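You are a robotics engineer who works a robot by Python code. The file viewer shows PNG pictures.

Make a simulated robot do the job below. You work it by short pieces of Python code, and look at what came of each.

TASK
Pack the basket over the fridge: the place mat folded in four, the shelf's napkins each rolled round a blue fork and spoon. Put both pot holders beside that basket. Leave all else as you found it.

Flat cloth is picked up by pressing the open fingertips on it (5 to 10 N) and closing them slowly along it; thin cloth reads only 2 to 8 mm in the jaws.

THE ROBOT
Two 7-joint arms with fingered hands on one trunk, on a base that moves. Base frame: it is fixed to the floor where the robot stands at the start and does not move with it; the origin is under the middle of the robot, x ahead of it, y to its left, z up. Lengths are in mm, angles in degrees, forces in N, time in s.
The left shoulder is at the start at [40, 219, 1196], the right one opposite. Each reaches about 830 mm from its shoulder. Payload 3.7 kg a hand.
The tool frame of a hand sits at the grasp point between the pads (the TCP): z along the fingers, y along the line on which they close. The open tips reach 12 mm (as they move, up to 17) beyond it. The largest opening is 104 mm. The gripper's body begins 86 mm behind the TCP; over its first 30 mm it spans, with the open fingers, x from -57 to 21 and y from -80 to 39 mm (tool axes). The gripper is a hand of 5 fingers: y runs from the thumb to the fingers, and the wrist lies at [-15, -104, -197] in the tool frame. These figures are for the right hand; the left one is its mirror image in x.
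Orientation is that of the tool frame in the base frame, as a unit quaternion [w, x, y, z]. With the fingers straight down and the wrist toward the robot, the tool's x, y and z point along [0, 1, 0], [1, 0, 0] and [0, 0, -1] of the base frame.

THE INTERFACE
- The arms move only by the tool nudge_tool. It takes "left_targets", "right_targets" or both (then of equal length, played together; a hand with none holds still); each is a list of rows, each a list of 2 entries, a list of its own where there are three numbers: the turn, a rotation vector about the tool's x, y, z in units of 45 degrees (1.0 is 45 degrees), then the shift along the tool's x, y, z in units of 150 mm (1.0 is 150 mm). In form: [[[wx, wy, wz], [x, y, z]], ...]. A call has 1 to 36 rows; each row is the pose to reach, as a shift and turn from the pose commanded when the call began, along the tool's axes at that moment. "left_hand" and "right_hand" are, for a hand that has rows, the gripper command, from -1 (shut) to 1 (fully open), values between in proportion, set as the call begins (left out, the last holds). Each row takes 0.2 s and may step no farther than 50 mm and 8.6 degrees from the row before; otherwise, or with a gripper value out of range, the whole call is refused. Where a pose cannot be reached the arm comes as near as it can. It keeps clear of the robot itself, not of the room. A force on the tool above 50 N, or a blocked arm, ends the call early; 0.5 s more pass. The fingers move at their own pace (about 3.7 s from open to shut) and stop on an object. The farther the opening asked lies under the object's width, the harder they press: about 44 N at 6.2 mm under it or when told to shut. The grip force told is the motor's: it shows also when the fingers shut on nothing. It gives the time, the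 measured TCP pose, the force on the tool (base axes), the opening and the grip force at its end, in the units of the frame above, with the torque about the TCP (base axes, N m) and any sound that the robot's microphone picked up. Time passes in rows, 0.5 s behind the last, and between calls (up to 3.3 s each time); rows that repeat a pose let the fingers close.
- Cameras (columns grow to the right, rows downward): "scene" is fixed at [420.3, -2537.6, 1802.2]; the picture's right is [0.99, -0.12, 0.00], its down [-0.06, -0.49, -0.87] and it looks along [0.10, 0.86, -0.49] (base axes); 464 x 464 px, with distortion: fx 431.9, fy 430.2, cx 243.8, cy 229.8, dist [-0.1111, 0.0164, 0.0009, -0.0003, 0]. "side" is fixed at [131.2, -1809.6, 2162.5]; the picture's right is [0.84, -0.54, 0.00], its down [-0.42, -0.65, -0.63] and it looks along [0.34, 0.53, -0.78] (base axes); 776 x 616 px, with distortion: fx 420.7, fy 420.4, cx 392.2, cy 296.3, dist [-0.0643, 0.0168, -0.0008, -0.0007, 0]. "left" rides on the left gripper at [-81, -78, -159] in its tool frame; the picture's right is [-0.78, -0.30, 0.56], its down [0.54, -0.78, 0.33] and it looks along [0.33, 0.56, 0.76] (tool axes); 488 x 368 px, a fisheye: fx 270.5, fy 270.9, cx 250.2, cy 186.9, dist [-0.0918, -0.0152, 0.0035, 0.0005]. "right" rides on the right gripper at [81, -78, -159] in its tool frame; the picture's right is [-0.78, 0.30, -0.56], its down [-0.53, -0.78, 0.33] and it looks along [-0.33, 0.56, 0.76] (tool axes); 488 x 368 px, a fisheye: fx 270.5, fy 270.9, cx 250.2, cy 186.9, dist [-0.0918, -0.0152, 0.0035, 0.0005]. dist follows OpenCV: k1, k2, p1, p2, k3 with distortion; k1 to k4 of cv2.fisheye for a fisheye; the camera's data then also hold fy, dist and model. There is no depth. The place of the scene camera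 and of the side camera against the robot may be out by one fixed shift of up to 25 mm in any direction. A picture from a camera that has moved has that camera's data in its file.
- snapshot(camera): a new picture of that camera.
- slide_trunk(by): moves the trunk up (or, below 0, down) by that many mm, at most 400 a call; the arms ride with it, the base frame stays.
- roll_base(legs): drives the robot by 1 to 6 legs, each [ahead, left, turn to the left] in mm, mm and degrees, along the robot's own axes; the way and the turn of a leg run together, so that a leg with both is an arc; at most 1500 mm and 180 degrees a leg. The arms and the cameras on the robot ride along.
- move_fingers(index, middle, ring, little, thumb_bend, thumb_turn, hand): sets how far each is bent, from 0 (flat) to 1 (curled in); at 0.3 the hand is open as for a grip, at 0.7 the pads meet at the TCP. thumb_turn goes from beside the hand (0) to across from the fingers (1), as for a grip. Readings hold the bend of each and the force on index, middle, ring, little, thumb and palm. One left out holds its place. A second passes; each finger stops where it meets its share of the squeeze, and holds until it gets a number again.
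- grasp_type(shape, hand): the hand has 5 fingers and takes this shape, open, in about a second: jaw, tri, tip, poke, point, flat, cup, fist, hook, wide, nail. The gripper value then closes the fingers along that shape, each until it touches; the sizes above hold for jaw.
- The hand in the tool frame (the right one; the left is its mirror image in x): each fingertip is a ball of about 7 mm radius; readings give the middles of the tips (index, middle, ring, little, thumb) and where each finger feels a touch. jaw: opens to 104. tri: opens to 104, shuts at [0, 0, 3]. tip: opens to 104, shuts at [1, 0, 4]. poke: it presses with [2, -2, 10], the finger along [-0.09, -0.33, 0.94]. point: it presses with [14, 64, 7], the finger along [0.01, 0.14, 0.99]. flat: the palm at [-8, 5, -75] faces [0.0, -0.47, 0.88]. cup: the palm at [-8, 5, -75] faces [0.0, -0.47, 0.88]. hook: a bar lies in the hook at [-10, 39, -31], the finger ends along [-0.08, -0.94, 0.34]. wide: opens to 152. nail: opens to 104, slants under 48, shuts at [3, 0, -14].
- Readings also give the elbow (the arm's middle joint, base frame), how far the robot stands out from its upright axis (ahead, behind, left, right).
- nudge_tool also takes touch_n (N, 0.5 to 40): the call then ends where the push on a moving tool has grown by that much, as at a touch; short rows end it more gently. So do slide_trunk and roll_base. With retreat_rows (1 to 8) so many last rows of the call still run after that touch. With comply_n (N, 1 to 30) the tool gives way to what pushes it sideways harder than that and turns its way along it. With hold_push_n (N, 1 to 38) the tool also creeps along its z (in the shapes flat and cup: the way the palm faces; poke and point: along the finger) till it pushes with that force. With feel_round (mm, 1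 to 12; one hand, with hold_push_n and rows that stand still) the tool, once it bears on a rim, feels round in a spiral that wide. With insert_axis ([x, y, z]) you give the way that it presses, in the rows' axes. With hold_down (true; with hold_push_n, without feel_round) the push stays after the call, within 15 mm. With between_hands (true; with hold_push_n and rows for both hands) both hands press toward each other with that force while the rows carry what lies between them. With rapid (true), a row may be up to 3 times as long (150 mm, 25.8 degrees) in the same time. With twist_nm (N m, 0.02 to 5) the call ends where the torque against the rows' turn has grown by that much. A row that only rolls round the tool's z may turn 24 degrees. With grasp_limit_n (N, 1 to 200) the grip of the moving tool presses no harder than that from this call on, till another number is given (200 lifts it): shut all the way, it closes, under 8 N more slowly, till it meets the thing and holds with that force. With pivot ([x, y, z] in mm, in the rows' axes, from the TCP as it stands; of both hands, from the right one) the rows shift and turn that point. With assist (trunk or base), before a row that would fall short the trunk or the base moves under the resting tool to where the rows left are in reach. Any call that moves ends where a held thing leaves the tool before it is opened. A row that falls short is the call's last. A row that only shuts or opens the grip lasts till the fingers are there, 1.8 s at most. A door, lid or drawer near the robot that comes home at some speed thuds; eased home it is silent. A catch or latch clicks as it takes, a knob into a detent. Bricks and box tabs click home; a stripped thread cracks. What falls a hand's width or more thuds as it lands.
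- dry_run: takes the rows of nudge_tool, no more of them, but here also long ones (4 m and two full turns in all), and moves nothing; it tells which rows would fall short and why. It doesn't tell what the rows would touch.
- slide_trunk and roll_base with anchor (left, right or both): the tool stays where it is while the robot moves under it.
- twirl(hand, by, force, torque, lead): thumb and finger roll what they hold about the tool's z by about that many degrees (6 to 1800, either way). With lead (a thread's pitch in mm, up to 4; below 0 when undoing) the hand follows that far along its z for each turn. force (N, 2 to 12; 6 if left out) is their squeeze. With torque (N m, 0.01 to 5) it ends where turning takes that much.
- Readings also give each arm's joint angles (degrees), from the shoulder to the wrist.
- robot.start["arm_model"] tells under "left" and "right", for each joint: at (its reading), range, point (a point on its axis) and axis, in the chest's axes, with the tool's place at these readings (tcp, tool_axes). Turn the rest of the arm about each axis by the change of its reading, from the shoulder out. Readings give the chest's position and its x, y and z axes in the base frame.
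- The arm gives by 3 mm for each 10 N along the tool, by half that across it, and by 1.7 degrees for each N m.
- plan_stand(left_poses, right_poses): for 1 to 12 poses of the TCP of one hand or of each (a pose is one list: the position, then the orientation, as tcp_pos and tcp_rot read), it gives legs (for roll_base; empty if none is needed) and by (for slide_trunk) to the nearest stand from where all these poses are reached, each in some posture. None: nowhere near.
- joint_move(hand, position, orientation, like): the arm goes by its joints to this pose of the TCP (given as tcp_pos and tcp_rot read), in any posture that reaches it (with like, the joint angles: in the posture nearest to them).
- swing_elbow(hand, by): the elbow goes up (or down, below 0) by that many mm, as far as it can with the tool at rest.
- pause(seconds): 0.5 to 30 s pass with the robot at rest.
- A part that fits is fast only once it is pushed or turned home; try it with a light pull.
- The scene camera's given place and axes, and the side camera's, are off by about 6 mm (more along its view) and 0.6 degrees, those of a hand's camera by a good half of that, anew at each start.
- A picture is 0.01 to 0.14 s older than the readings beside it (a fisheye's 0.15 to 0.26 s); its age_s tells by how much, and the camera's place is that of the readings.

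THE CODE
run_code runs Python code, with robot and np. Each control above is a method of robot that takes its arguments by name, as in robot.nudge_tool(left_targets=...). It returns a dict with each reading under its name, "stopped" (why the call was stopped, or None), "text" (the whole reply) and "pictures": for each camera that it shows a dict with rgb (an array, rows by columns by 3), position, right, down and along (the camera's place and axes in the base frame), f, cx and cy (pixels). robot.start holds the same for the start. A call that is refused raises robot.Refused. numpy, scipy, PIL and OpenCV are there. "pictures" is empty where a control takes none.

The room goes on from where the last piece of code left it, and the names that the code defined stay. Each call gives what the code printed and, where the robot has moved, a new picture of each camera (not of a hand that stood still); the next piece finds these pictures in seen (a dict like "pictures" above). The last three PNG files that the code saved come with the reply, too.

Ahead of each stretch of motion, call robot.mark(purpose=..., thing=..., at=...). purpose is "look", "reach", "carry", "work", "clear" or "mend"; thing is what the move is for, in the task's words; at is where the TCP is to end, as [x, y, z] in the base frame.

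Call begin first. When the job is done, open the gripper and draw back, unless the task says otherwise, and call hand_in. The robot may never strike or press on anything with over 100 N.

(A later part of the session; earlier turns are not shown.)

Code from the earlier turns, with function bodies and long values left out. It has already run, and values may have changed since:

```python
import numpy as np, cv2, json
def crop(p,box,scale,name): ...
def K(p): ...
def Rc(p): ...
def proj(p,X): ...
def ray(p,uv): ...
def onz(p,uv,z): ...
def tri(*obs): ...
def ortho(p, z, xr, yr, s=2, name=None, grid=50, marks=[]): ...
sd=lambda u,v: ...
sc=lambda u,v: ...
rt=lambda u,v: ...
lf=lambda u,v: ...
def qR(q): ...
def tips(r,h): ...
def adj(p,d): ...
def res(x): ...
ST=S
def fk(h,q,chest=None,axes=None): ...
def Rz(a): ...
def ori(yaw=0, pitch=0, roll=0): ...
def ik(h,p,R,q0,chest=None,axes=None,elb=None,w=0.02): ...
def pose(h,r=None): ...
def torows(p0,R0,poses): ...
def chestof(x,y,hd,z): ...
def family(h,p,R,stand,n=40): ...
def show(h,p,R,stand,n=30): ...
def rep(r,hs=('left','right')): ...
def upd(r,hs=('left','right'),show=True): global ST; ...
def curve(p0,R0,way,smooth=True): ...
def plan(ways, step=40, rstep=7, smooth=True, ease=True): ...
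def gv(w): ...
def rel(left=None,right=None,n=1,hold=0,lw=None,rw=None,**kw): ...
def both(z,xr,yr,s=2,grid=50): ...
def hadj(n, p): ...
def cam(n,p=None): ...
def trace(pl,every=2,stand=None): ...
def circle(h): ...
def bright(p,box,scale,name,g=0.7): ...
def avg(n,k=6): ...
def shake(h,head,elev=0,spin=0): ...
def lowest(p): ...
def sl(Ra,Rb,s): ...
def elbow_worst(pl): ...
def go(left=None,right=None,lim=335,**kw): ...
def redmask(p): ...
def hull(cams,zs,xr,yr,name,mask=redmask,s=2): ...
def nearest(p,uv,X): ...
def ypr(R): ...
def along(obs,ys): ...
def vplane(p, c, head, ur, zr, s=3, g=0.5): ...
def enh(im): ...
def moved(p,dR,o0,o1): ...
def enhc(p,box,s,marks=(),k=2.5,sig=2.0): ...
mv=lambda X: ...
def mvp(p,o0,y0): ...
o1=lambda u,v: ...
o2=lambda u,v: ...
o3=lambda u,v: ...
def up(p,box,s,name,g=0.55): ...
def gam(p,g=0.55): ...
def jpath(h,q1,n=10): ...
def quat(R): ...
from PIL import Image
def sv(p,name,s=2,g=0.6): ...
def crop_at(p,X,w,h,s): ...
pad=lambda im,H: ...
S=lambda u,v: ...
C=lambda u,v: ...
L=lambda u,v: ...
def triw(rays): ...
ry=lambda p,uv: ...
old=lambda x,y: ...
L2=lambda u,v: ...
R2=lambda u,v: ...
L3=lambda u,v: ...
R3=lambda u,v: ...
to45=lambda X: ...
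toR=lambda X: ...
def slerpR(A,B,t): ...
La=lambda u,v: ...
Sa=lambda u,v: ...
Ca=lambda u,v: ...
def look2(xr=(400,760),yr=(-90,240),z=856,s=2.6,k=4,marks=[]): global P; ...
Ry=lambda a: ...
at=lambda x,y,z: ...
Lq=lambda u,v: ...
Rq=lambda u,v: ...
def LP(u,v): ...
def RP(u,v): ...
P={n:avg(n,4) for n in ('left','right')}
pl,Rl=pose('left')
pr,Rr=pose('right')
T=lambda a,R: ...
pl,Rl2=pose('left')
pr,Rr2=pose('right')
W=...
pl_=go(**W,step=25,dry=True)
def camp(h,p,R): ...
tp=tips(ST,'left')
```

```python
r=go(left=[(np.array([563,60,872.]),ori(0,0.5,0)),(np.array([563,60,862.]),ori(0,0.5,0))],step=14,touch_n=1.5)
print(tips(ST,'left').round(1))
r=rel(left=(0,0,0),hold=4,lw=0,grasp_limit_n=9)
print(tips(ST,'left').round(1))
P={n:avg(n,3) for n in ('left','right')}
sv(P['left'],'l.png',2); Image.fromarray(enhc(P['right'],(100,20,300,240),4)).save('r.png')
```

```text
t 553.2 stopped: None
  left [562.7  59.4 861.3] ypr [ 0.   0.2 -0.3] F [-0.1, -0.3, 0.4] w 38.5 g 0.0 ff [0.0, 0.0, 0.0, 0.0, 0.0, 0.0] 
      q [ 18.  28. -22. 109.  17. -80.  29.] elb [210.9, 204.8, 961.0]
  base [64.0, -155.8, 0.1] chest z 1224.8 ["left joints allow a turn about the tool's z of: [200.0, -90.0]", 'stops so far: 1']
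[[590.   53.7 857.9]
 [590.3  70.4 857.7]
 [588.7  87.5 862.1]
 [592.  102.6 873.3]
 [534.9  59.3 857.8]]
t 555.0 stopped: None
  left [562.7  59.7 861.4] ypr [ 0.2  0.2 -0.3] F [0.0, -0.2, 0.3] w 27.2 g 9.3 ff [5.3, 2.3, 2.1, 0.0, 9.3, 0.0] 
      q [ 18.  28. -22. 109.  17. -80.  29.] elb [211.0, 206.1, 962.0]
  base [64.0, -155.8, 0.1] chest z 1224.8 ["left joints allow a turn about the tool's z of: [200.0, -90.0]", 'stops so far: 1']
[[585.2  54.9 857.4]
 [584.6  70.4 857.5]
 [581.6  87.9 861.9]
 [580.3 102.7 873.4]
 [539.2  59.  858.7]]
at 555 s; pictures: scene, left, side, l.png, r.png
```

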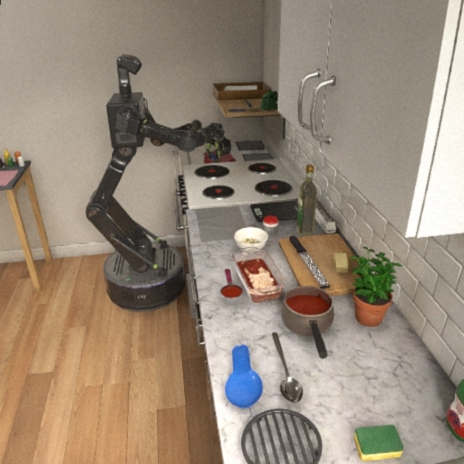

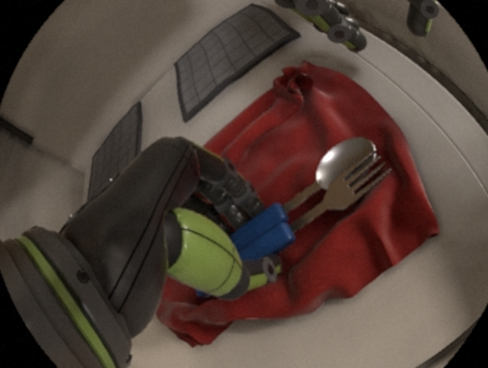

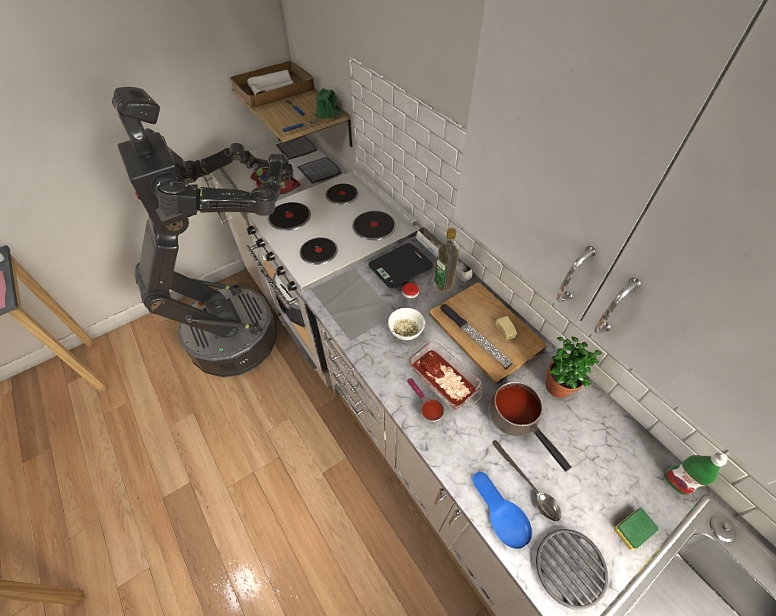

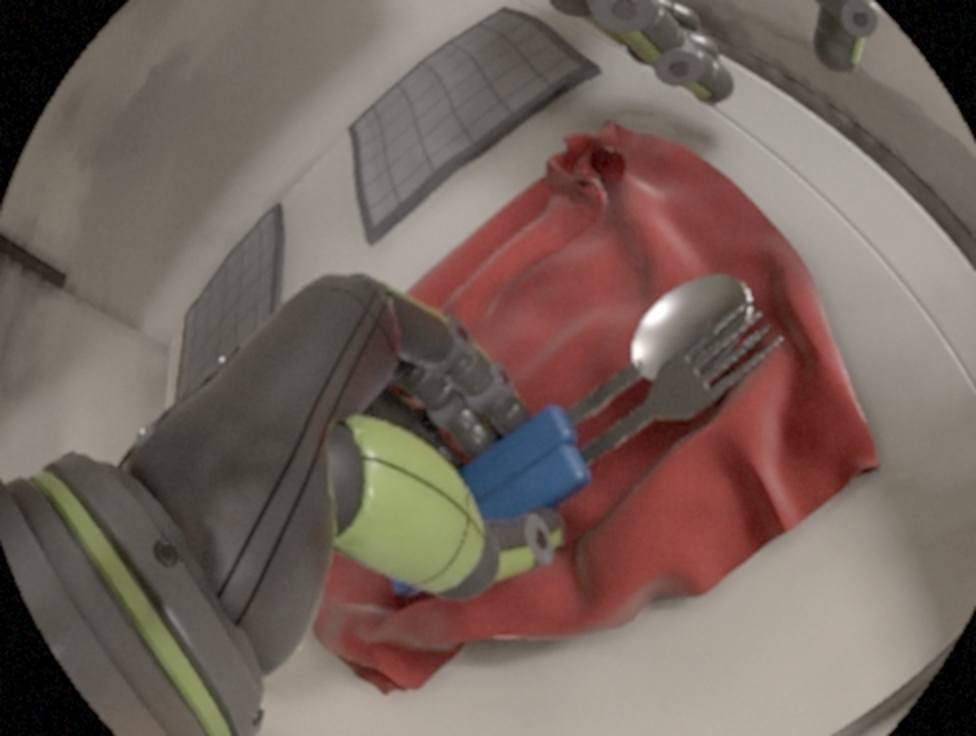

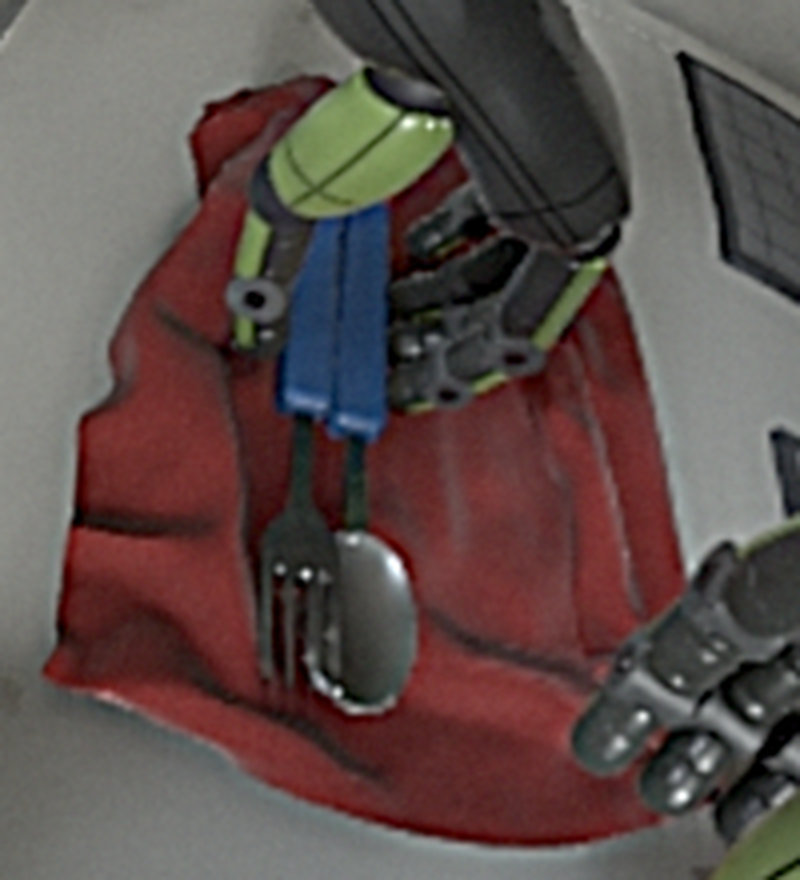

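```python
robot.mark(purpose='mend',thing='blue fork and spoon',at=[563,82,862])
R=pose('left')[1]
r=go(left=[(np.array([563,61,872.]),R),(np.array([563,80,872.]),R),(np.array([563,82,863.]),R)],step=9,ease=False)
look2((460,740),(-90,230),858,2.6,3,[])
```

```text
t 556.1 stopped: stopped in row 3 (left hand): the held thing left the tool; the commanded pose is now the measured one
  left [563.6  66.2 871.8] ypr [ 0.2  0.3 -0.3] F [-0.2, -0.5, -0.3] w 27.6 g 8.6 ff [5.6, 2.7, 1.7, 0.0, 9.9, 0.1] 
      q [ 19.  29. -21. 110.  18. -81.  28.] elb [214.0, 210.1, 965.1]
  base [64.0, -155.8, 0.1] chest z 1224.8 ["left joints allow a turn about the tool's z of: [200.0, -90.0]", 'stops so far: 1', 'stopped in row 3 (left hand): the held thing left the tool; the commanded pose is now the measured one']
at 556 s; pictures: scene, left, side, o.png
```

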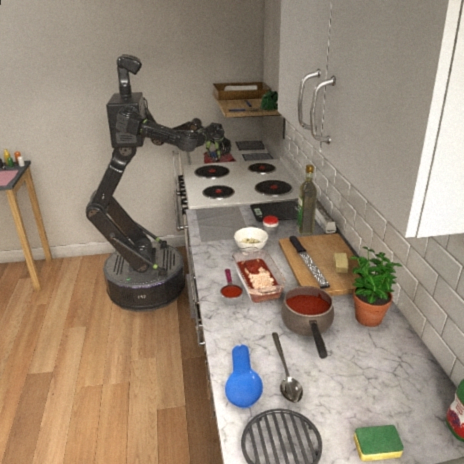

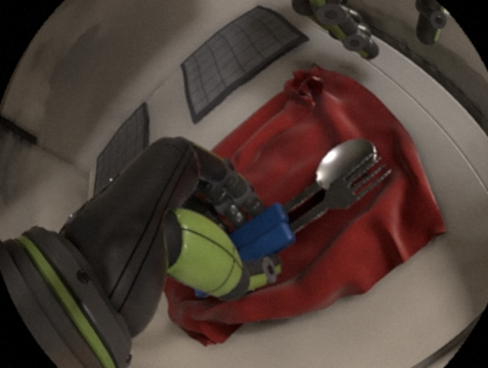

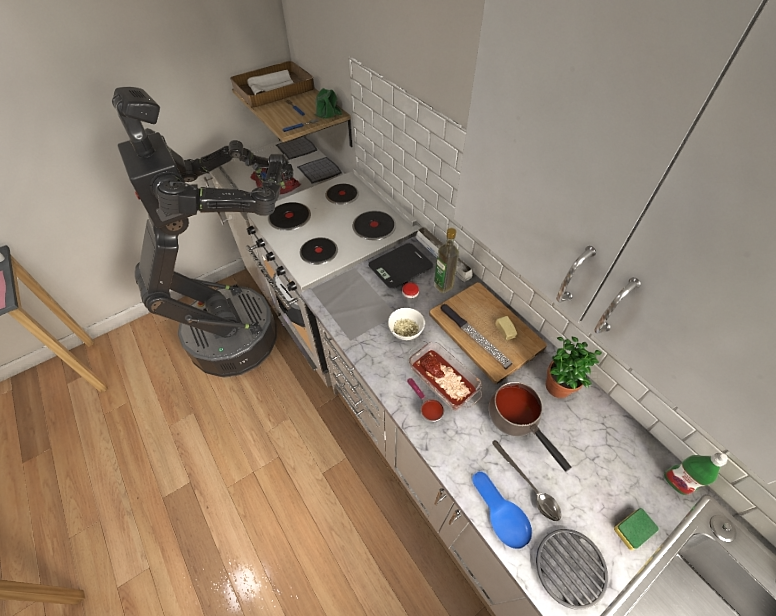

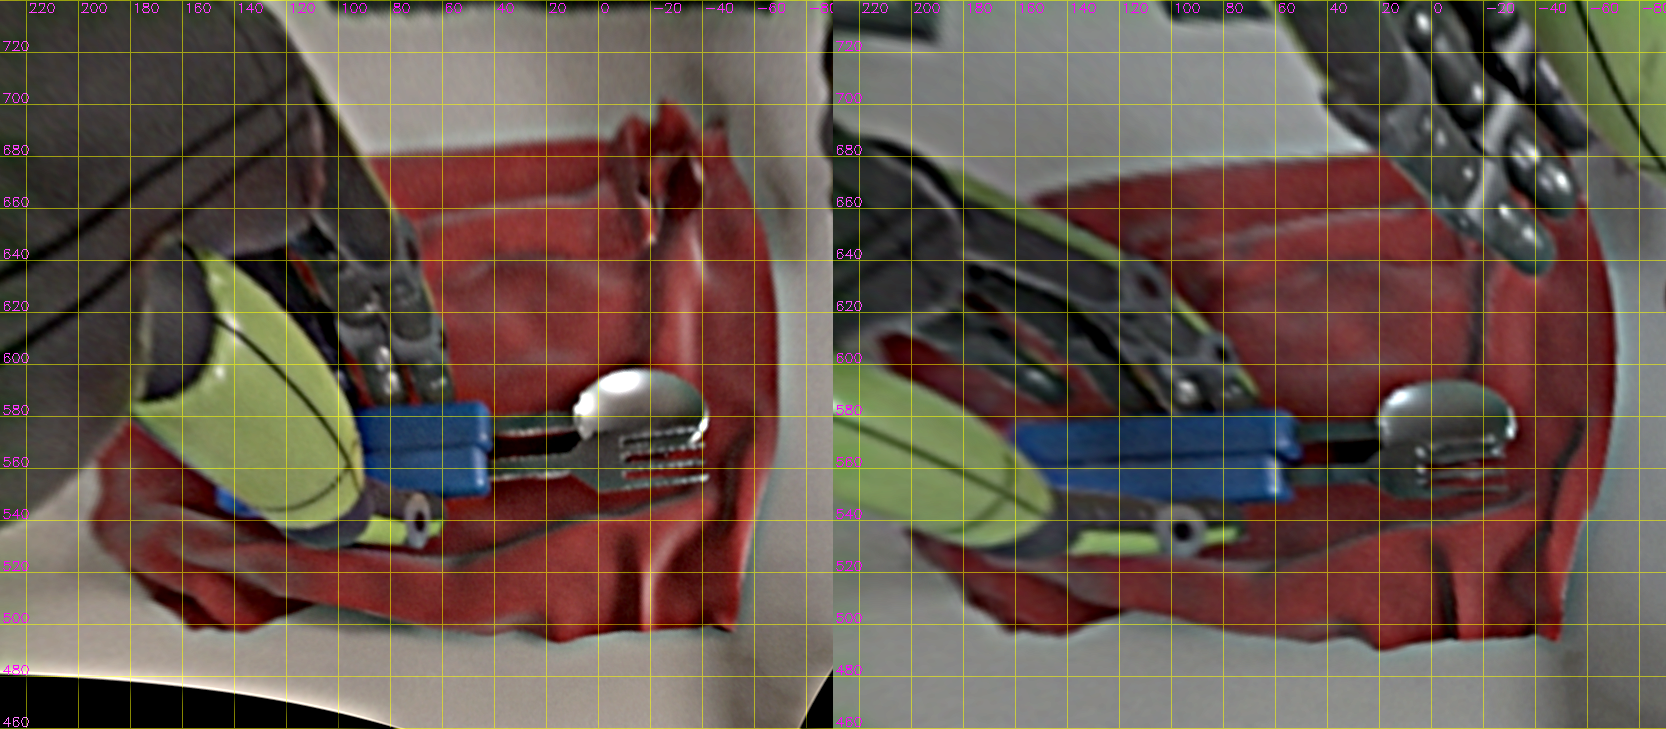

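```python
R=ori(-1,0.3,0)
r=go(left=[(np.array([563,80,871.]),R),(np.array([562.5,83,862.]),R)],step=9,ease=False)
r=rel(left=(0,0,0),hold=1,lw=36)
look2((460,740),(-90,230),858,2.6,3,[])
```

```text
t 559.3 stopped: None
  left [562.4  82.9 861.6] ypr [-1.   0.3  0.2] F [-0.3, -0.2, 0.1] w 27.9 g 8.6 ff [5.7, 3.0, 0.8, 0.0, 9.7, 0.0] 
      q [ 17.  31. -20. 109.  20. -78.  26.] elb [204.1, 220.0, 967.0]
  base [64.0, -155.8, 0.1] chest z 1224.8 ["left joints allow a turn about the tool's z of: [200.0, -100.0]", 'stops so far: 1']
t 560.5 stopped: None
  left [562.5  82.7 861.9] ypr [-0.9  0.2  0.2] F [-0.3, -0.4, 0.1] w 35.8 g 0.0 ff [0.0, 0.0, 0.0, 0.0, 0.0, 0.0] 
      q [ 18.  31. -20. 109.  20. -78.  26.] elb [205.0, 219.9, 967.0]
  base [64.0, -155.8, 0.1] chest z 1224.8 ["left joints allow a turn about the tool's z of: [200.0, -100.0]", 'stops so far: 1']
at 561 s; pictures: scene, left, side, o.png
```

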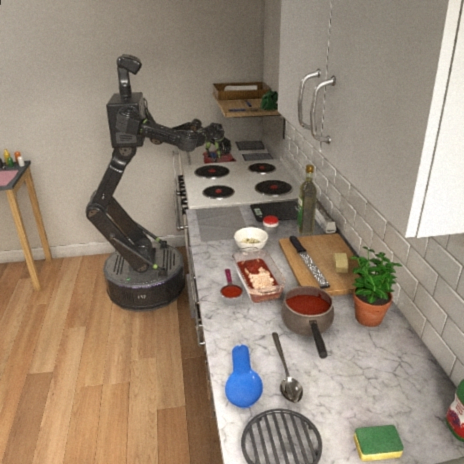

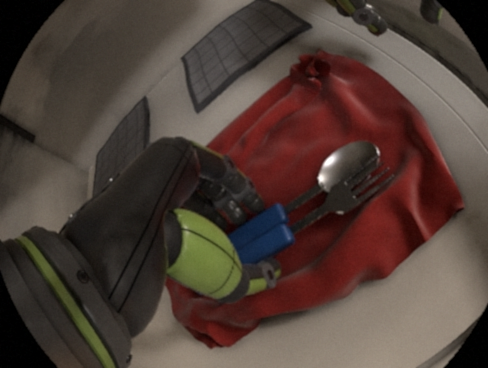

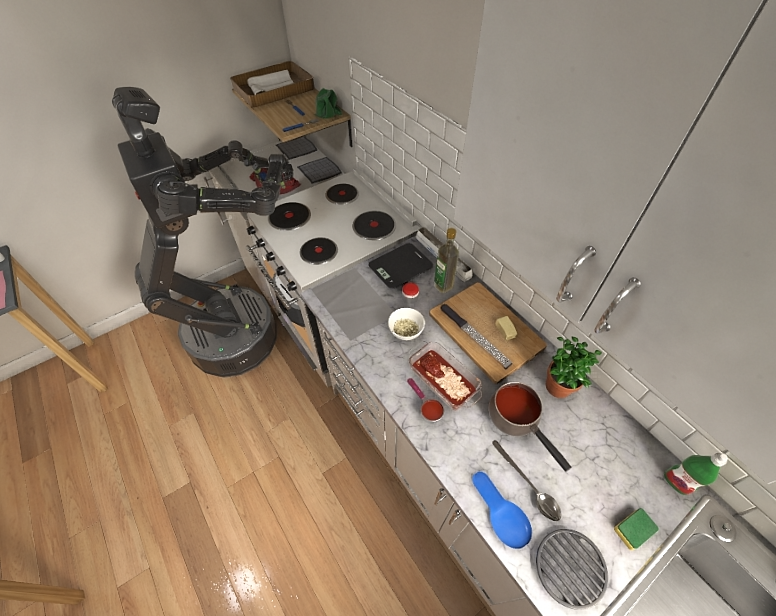

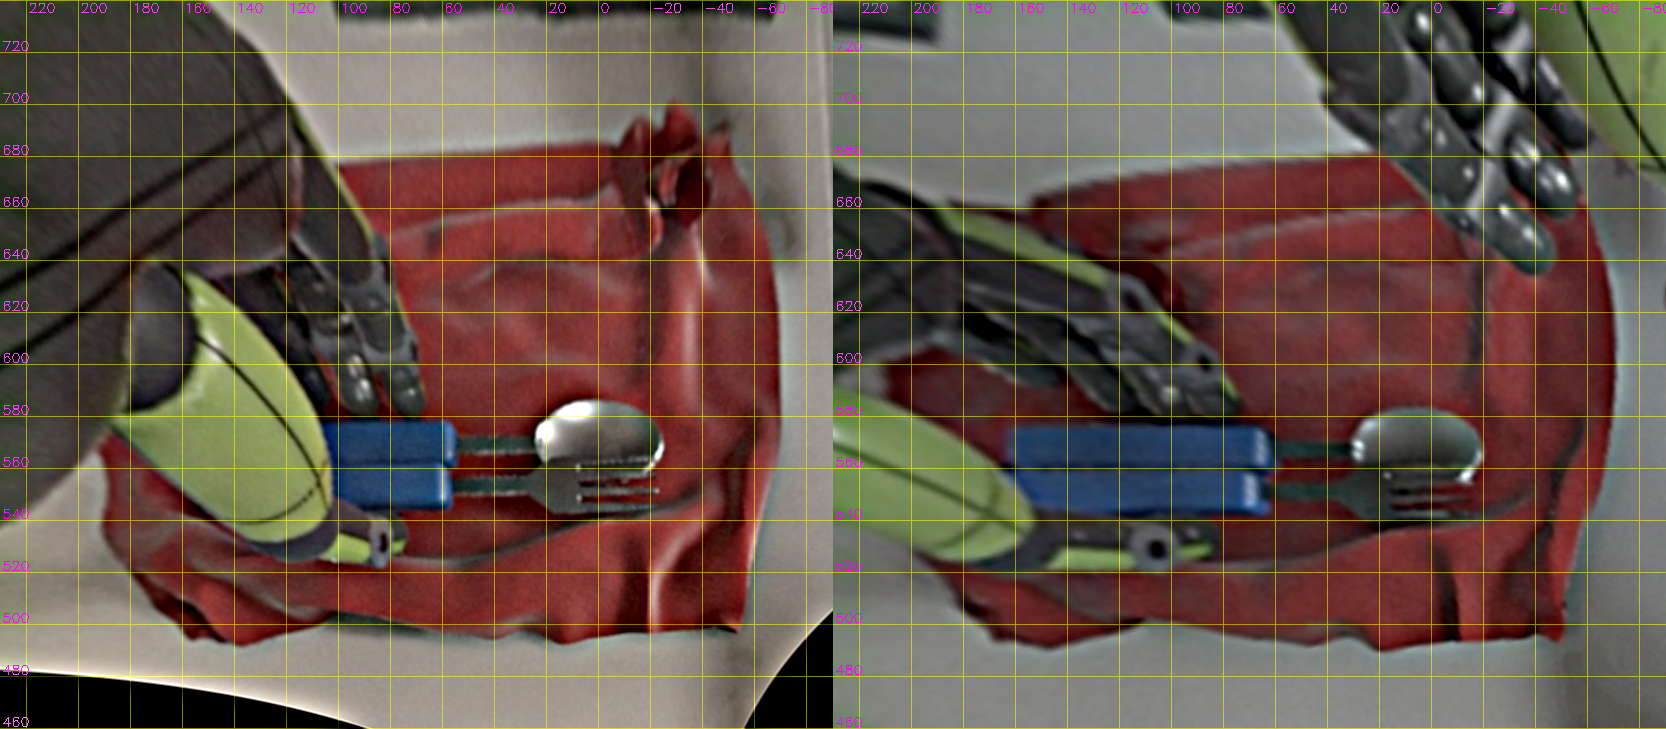

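```python
robot.mark(purpose='reach',thing='red napkin',at=[508,145,895])
pl,Rl2=pose('left'); pr,Rr2=pose('right')
W=dict(left=[(pl+[0,0,26],Rl2),(np.array([535,120,905.]),ori(-35,2,0)),(np.array([508,145,900.]),ori(-66,2,0))],
       right=[(pr+[-12,8,-4],Rr2),(np.array([545,-55,912.]),ori(72,2,0)),(np.array([510,-22,897.]),ori(78,2,0))])
pl_=go(**W,step=25,dry=True)
print(elbow_worst(pl_))
print([np.linalg.norm(camp('left',a,Ra)-camp('right',b,Rb)).round() for (a,Ra),(b,Rb) in zip(pl_['left'],pl_['right'])])
```

```text
12 rows: every row is in reach
303.9996276795746
[np.float64(146.0), np.float64(139.0), np.float64(148.0), np.float64(162.0), np.float64(180.0), np.float64(199.0), np.float64(215.0), np.float64(230.0), np.float64(244.0), np.float64(258.0), np.float64(270.0), np.float64(276.0)]
at 561 s; pictures: scene, side
```

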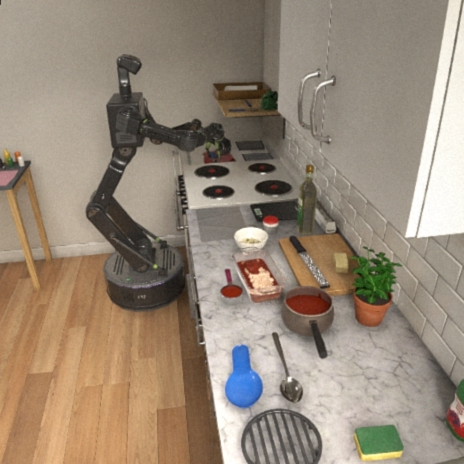

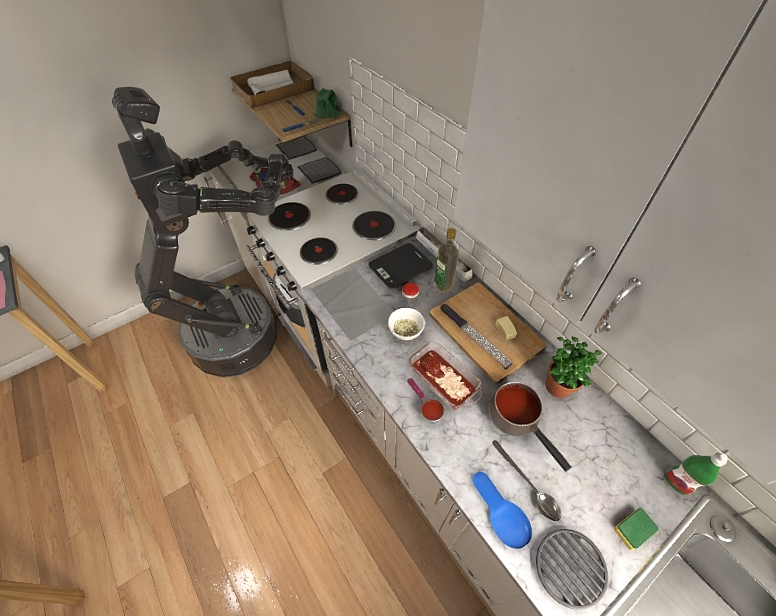

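```python
r=go(**W,step=25,lw=32,rw=32,grasp_limit_n=200)
tp=np.vstack([tips(ST,'left'),tips(ST,'right')]); print(tp.round())
look2((460,720),(-90,230),855,2.6,4,[[t[0],t[1],855] for t in tp])
Image.fromarray(enhc(P['left'],(180,60,380,340),4)).save('l.png'); Image.fromarray(enhc(P['right'],(170,60,370,340),4)).save('r.png')
```

```text
t 567.0 stopped: None
  left [508.3 145.5 899.7] ypr [-66.6   2.5  -0.2] F [-0.2, -0.1, 0.4] w 30.2 g 0.0 ff [0.0, 0.1, 0.0, 0.0, 0.0, 0.0] 
      q [ 20.  51. -14.  96.  85. -78. -52.] elb [191.1, 307.9, 1041.0]
  right [509.8 -22.3 897.2] ypr [77.8  2.  -0. ] F [0.0, -0.4, -0.2] w 31.9 g 0.1 ff [0.1, 0.1, 0.0, 0.0, 0.0, 0.0] 
      q [ 69.  10. -86.  84.  72. -49.  -6.] elb [398.2, -412.0, 1112.1]
  base [64.0, -155.8, 0.1] chest z 1224.7 ["left joints allow a turn about the tool's z of: [140.0, -160.0]", "right joints allow a turn about the tool's z of: [130.0, -70.0]", 'stops so far: 1']
[[512. 122. 897.]
 [528. 129. 896.]
 [543. 134. 901.]
 [557. 140. 912.]
 [499. 167. 896.]
 [509.   2. 893.]
 [526.  -2. 894.]
 [542.  -5. 898.]
 [557.  -7. 910.]
 [504. -45. 894.]]
at 567 s; pictures: scene, right, left, side, o.png, l.png, r.png
```

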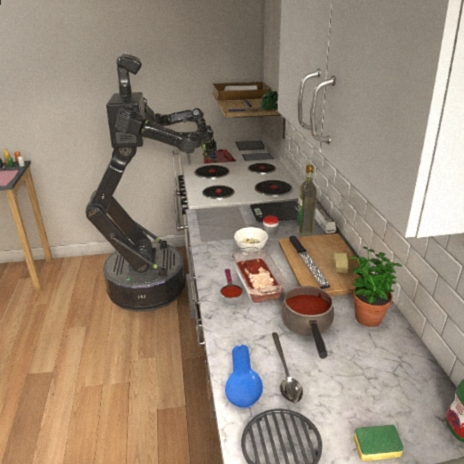

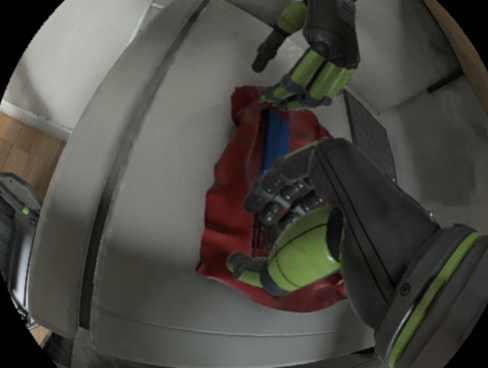

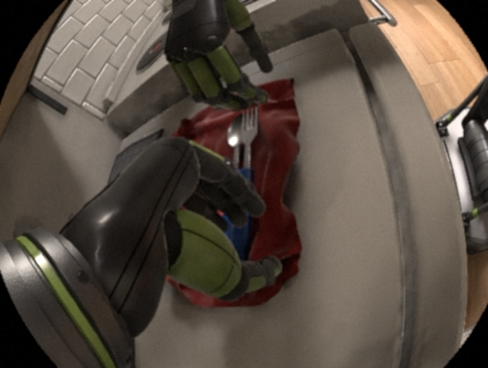

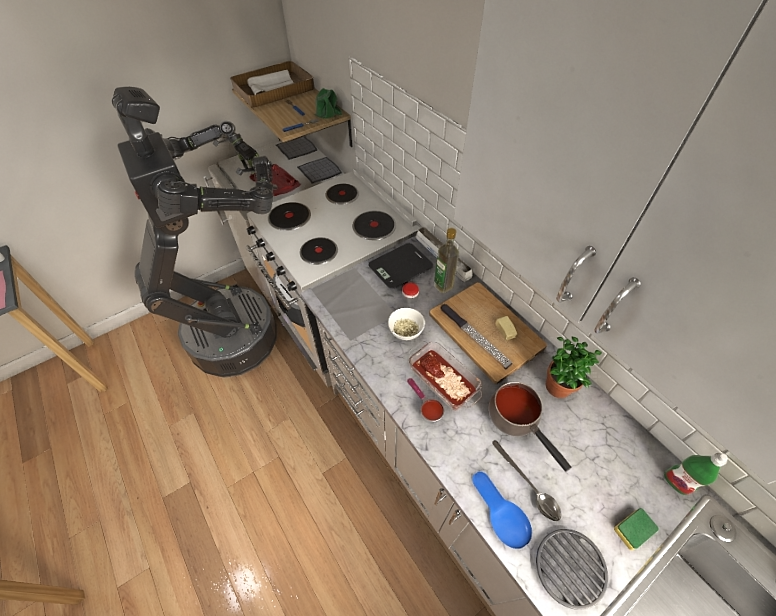

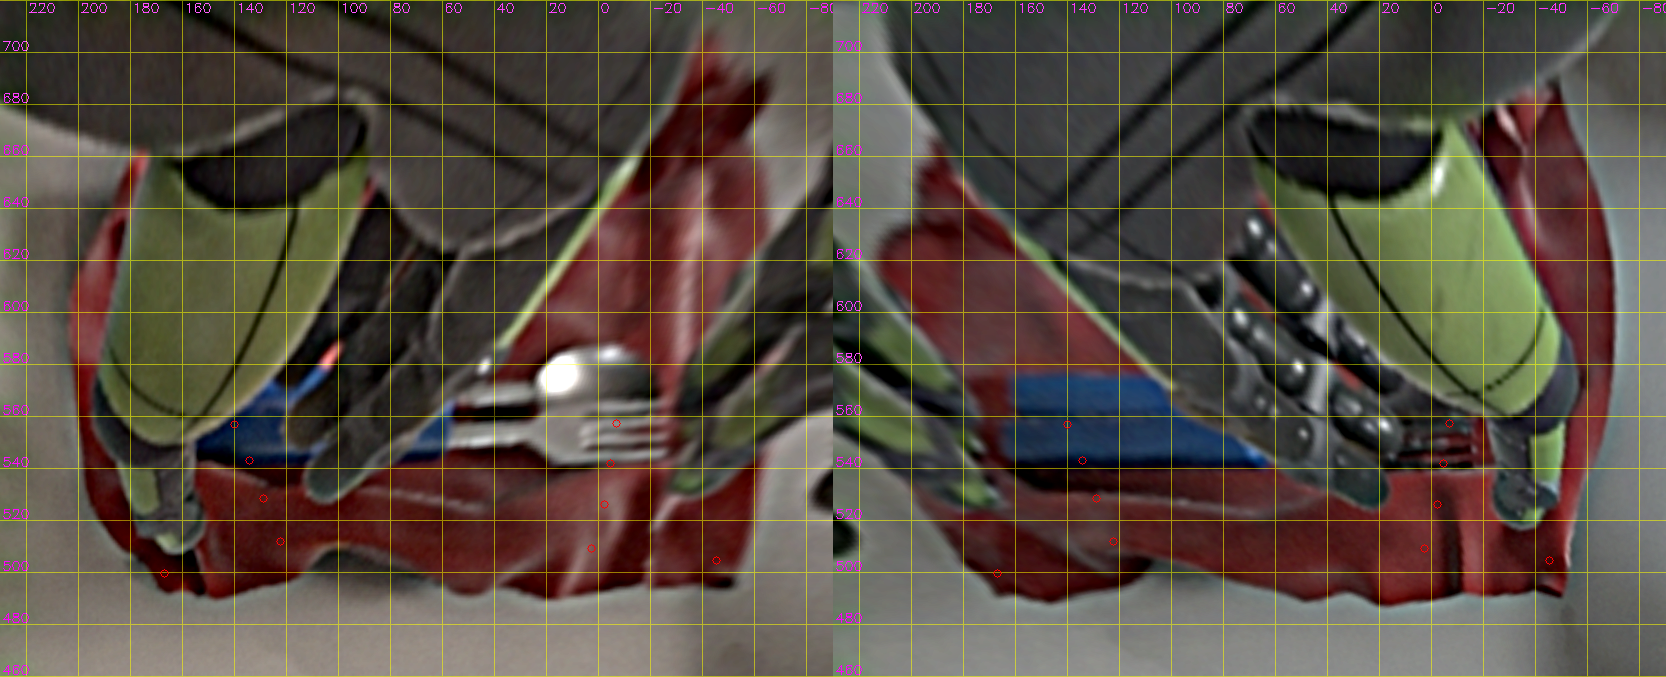

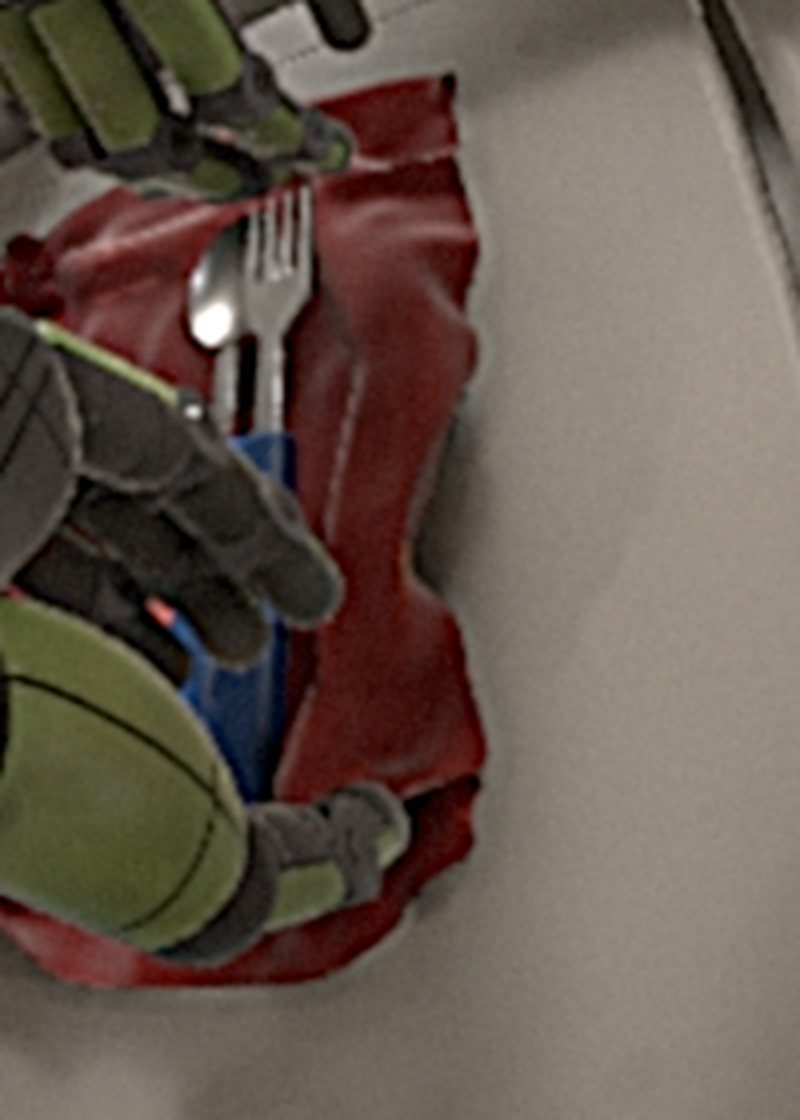

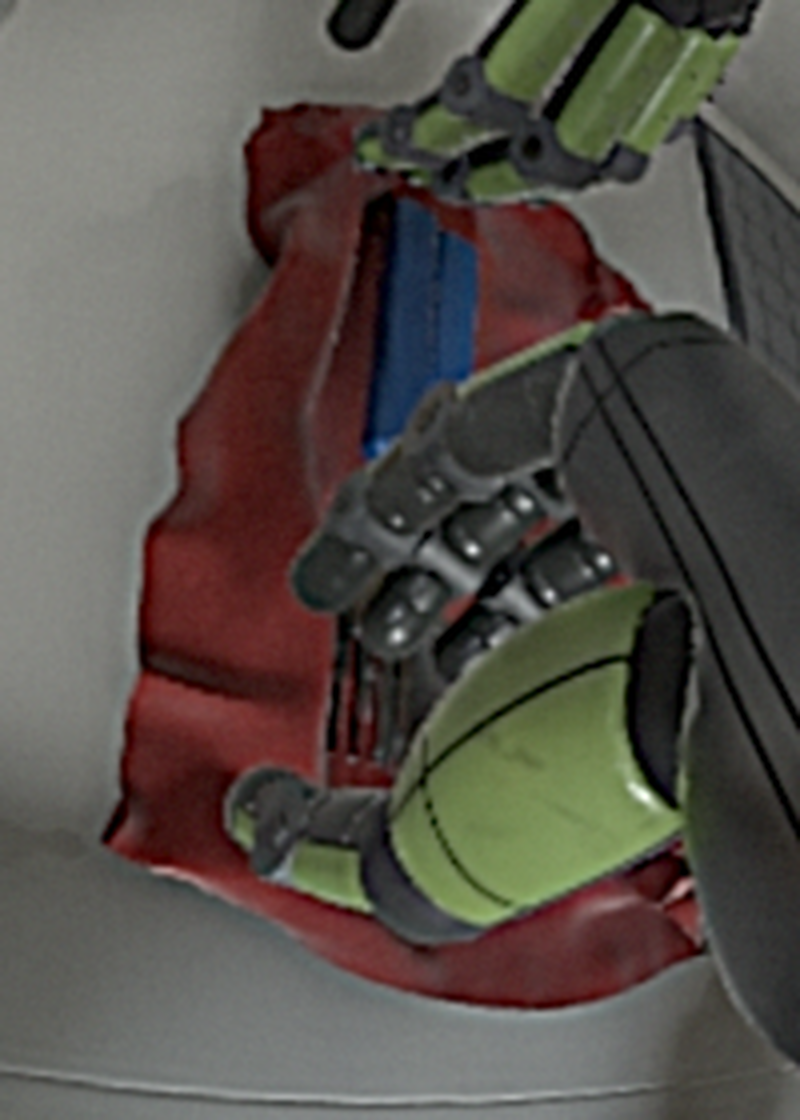

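```python
r=upd(robot.grasp_type(shape='tri',hand='left'),('left',))
p,R=pose('left'); print(((tips(ST,'left')-p)@R).round(1))
print(r['text'][:1500])
```

```text
t 567.9 stopped: None
  left [508.2 145.7 900.2] ypr [-66.3   2.4  -0.2] F [-0.1, -0.2, 0.6] w 97.9 g 0.1 ff [0.0, 0.0, 0.1, 0.0, 0.0, 0.1] 
      q [ 20.  51. -14.  97.  85. -78. -52.] elb [191.1, 307.9, 1041.0]
  base [64.0, -155.8, 0.1] chest z 1224.7 ['stops so far: 1']
[[ -9.4  56.7   2.9]
 [  9.3  58.8   4.2]
 [ 25.2  -8.3 -51.9]
 [ 36.3 -10.4 -56.4]
 [  0.2 -58.8   1.8]]
time_s: 567.9
left_tcp_pos: [508.2, 145.7, 900.2]
left_tcp_rot: [0.021, 0.979, 0.205, 0.003]
left_contact_force: [-0.1, -0.2, 0.6]
left_moment: [0.06, -0.01, 0.01]
left_width: 97.9
left_grasp_force: 0.1
left_shape: tri
left_bend: [0.31, 0.3, 0.93, 0.93, 0.34, 0.97]
left_finger forces: [0.0, 0.0, 0.1, 0.0, 0.0, 0.1]
left_fingertips: [[-9.4, 56.7, 2.9], [9.3, 58.8, 4.2], [25.2, -8.3, -51.9], [36.3, -10.4, -56.4], [0.2, -58.8, 1.8]]
left_joint angles: [19.9, 51.1, -13.8, 96.6, 85.2, -78.1, -51.9]
left_elbow: [191.1, 307.9, 1041.0]
right_tcp_pos: [509.9, -22.0, 897.1]
right_tcp_rot: [0.002, 0.106, 0.994, 0.017]
right_contact_force: [0.3, -0.2, -0.2]
right_moment: [0.03, 0.04, 0.03]
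right_width: 31.9
right_grasp_force: 0.0
right_shape: jaw
right_bend: [0.58, 0.58, 0.58, 0.58, 0.58, 1.0]
right_finger forces: [0.0, 0.0, 0.0, 0.0, 0.0, 0.0]
right_fingertips: [[6.1, 23.8, 4.8], [-11.6, 22.8, 3.9], [-27.6, 24.0, -0.3], [-43.2, 25.3, -12.0], [0.4, -23.9, 2.4]]
right_joint angles: [68.7, 10.3, -86.3, 84.2, 72.5, -48.6, -5.5]
right_elbow: [397.9, -411.0, 1112.2]
trunk travel left (down, up): [-462.0, 9.0]
robot x, y, heading: [64.0, -155.8, 0.1]
stands out: [510.0, 300.0, 540.0, 320.0]
chest position: [66.6, -152.8, 1224.7]
chest axes: [[1.0, -0.0003, -0.0025], [0.0003, 1.0, -0.0018], [0.0025, 0.0018, 1.0]]
stops so far: 1
at 568 s; pictures: scene, left, side
```

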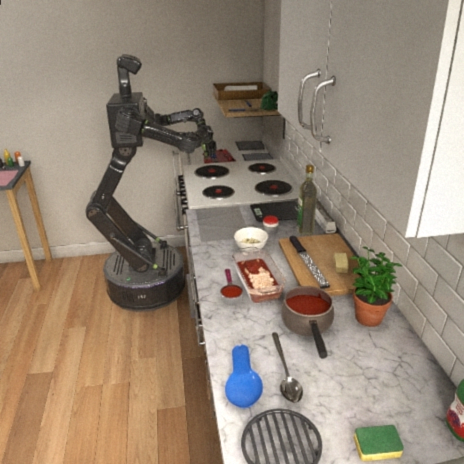

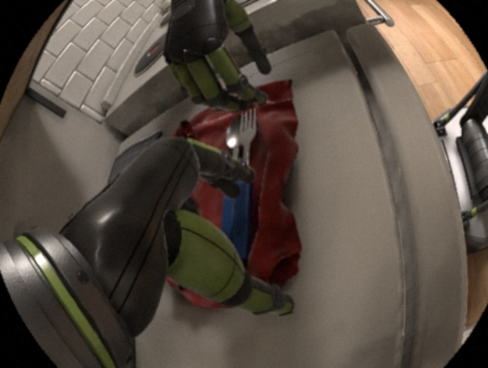

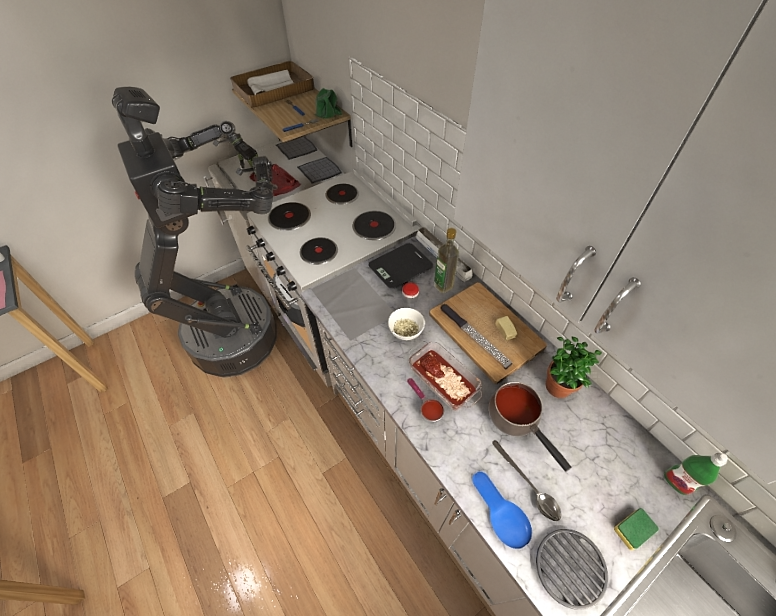

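```python
r=upd(robot.grasp_type(shape='tri',hand='right'),('right',),show=False)
robot.mark(purpose='reach',thing='red napkin',at=[510,143,862])
W=dict(left=[(np.array([510,143,880.]),ori(-72,1,0))],right=[(np.array([508,-20,878.]),ori(76,1,0))])
r=go(**W,step=4,lw=33,rw=33,hold=6,ease=False)
tp=np.vstack([tips(ST,'left')[[0,1,4]],tips(ST,'right')[[0,1,4]]]); print(tp.round())
look2((460,620),(-90,230),855,2.6,3,[[t[0],t[1],855] for t in tp])
```

```text
t 573.5 stopped: None
  left [509.8 142.9 879.6] ypr [-71.7   0.8   0.3] F [-0.1, -0.1, 0.8] w 31.6 g 0.1 ff [0.0, 0.0, 0.0, 0.0, 0.1, 0.0] 
      q [ 22.  49. -17.  93.  84. -80. -58.] elb [201.2, 299.9, 1036.0]
  right [507.7 -20.  877.7] ypr [76.6  1.3  0.1] F [0.1, -0.1, -0.3] w 33.6 g 0.0 ff [0.1, 0.0, 0.0, 0.0, 0.1, 0.0] 
      q [ 68.   9. -88.  83.  70. -47.  -3.] elb [396.1, -406.0, 1106.0]
  base [64.0, -155.8, 0.1] chest z 1224.9 ["left joints allow a turn about the tool's z of: [140.0, -170.0]", "right joints allow a turn about the tool's z of: [120.0, -70.0]", 'stops so far: 1']
[[509. 119. 875.]
 [526. 124. 876.]
 [503. 166. 876.]
 [505.   5. 874.]
 [522.   2. 874.]
 [502. -45. 874.]]
at 574 s; pictures: scene, right, left, side, o.png
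```

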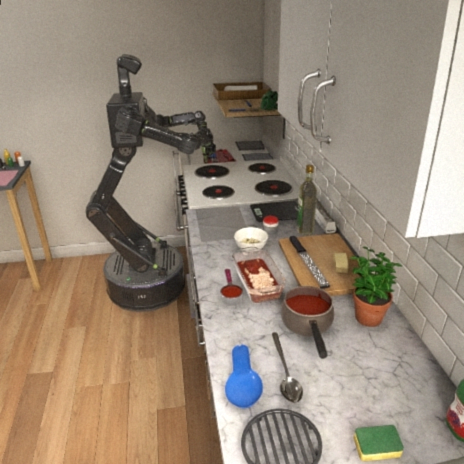

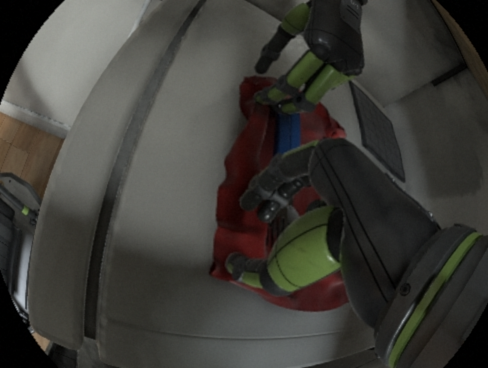

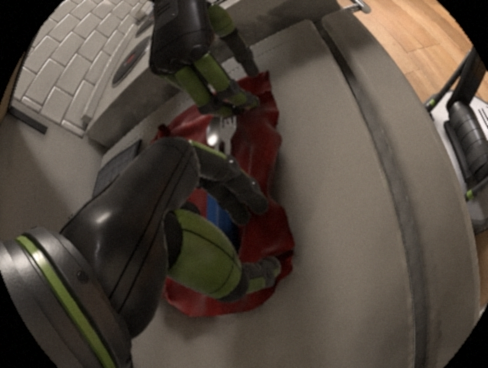

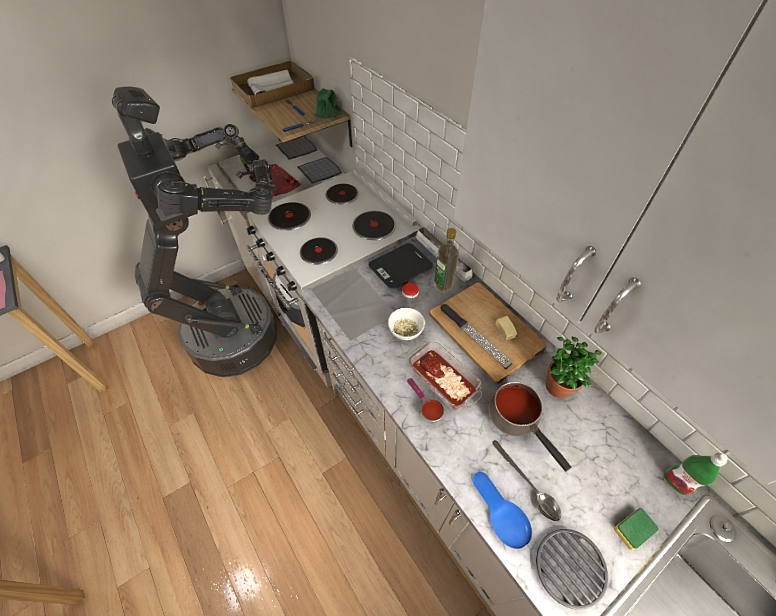

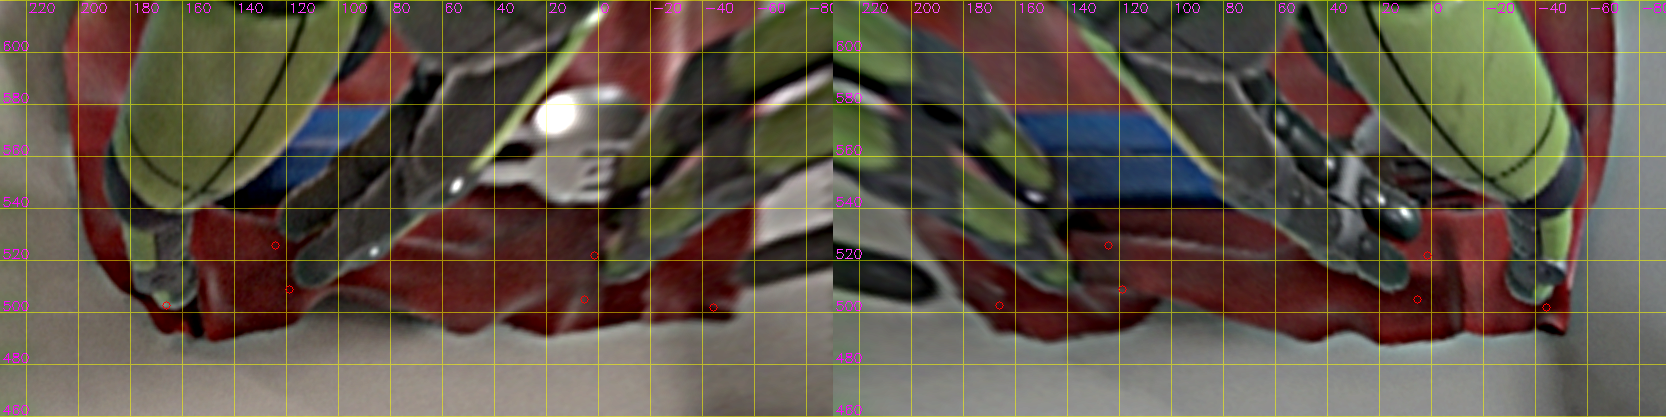

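```python
r=rel(left=(-1,0,-16),right=(0,1,-14),n=2,touch_n=3)
r=rel(left=(0,0,0),right=(0,0,0),hold=1,hold_push_n=7)
r=rel(left=(0,0,0),right=(0,0,0),hold=7,hold_push_n=7,lw=0,rw=0)
robot.mark(purpose='work',thing='red napkin',at=[510,143,885])
r=rel(left=(2,0,22),right=(2,0,22),n=3)
print(((tips(ST,'left')-pose('left')[0])@pose('left')[1]).round(1))
look2((460,680),(-90,230),855,2.6,3,[])
Image.fromarray(enhc(P['left'],(180,60,380,340),4)).save('l.png'); Image.fromarray(enhc(P['right'],(170,60,370,340),4)).save('r.png')
```

```text
t 575.0 stopped: stopped in row 2 (right hand): the force on the tool changed by as much as was asked; the commanded pose now lies on the row's line, as far along as the tool got
  left [509.4 143.1 864.4] ypr [-71.7   0.8   0.3] F [-0.1, -0.2, 0.4] w 31.6 g 0.0 ff [0.0, 0.0, 0.0, 0.1, 0.0, 0.0] 
      q [ 21.  48. -18.  92.  83. -78. -60.] elb [199.0, 297.0, 1031.8]
  right [507.9 -18.8 865.4] ypr [76.6  1.3  0.1] F [-0.3, 0.0, 1.1] w 33.9 g 0.0 ff [0.1, 0.0, 0.0, 0.0, 0.0, 0.1] 
      q [ 66.   9. -89.  81.  70. -46.  -4.] elb [394.1, -403.0, 1098.9]
  base [64.0, -155.8, 0.1] chest z 1224.9 ["left joints allow a turn about the tool's z of: [140.0, -170.0]", "right joints allow a turn about the tool's z of: [110.0, -70.0]", 'stops so far: 1', "stopped in row 2 (right hand): the force on the tool changed by as much as was asked; the commanded pose now lies on the row's line, as far along as the tool got"]
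t 576.0 stopped: None
  left [509.1 143.2 862. ] ypr [-71.7   0.7   0.5] F [-0.4, -0.1, 6.2] w 32.6 g 0.1 ff [0.0, 0.0, 0.0, 0.1, 0.0, 0.0] 
      q [ 21.  48. -18.  91.  83. -78. -60.] elb [199.1, 295.9, 1031.1]
  right [507.3 -18.6 865.3] ypr [76.6  1.3  0.1] F [-1.2, -0.5, 7.0] w 32.5 g 0.0 ff [0.0, 0.0, 0.0, 0.0, 0.1, 0.0] 
      q [ 66.   9. -89.  81.  70. -46.  -5.] elb [394.1, -402.0, 1099.0]
  base [64.0, -155.8, 0.1] chest z 1225.1 ["left joints allow a turn about the tool's z of: [140.0, -170.0]", "right joints allow a turn about the tool's z of: [110.0, -70.0]", 'stops so far: 1']
t 579.6 stopped: None
  left [509.8 142.3 861.8] ypr [-71.7   0.9   0.4] F [-0.9, -1.3, 8.1] w 0.0 g 43.9 ff [0.1, 0.8, 0.0, 0.1, 0.0, 0.0] 
      q [ 21.  48. -18.  91.  83. -78. -60.] elb [199.9, 296.0, 1030.1]
  right [508.3 -18.7 863.7] ypr [76.6  1.5  0.1] F [0.1, -1.1, 6.5] w 0.0 g 43.9 ff [0.0, 0.0, 0.0, 0.1, 0.0, 0.1] 
      q [ 66.   9. -89.  81.  70. -46.  -5.] elb [393.0, -402.2, 1097.1]
  base [64.0, -155.8, 0.1] chest z 1225.0 ["left joints allow a turn about the tool's z of: [140.0, -170.0]", "right joints allow a turn about the tool's z of: [110.0, -70.0]", 'stops so far: 1']
t 580.8 stopped: None
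  left [511.2 143.  880.2] ypr [-71.7   0.7   0.1] F [-0.2, -0.3, -0.1] w 0.0 g 44.0 ff [0.1, 0.1, 0.0, 0.0, 0.0, 0.1] 
      q [ 23.  49. -17.  93.  84. -80. -58.] elb [203.1, 300.0, 1037.1]
  right [509.7 -18.5 882.3] ypr [76.4  1.3  0.1] F [-0.1, 0.1, -0.3] w 0.0 g 44.2 ff [0.0, 0.0, 0.1, 0.0, 0.0, 0.1] 
      q [ 68.   9. -88.  82.  71. -48.  -4.] elb [397.0, -404.0, 1105.9]
  base [64.0, -155.8, 0.1] chest z 1224.8 ["left joints allow a turn about the tool's z of: [140.0, -170.0]", "right joints allow a turn about the tool's z of: [120.0, -70.0]", 'stops so far: 1']
[[-10.2  -0.4   3.1]
 [  9.2   1.9   3.6]
 [ 24.8  -5.1 -65.4]
 [ 37.1  -5.6 -70.7]
 [  1.   -7.1   2.9]]
at 581 s; pictures: scene, right, left, side, o.png, l.png, r.png
```

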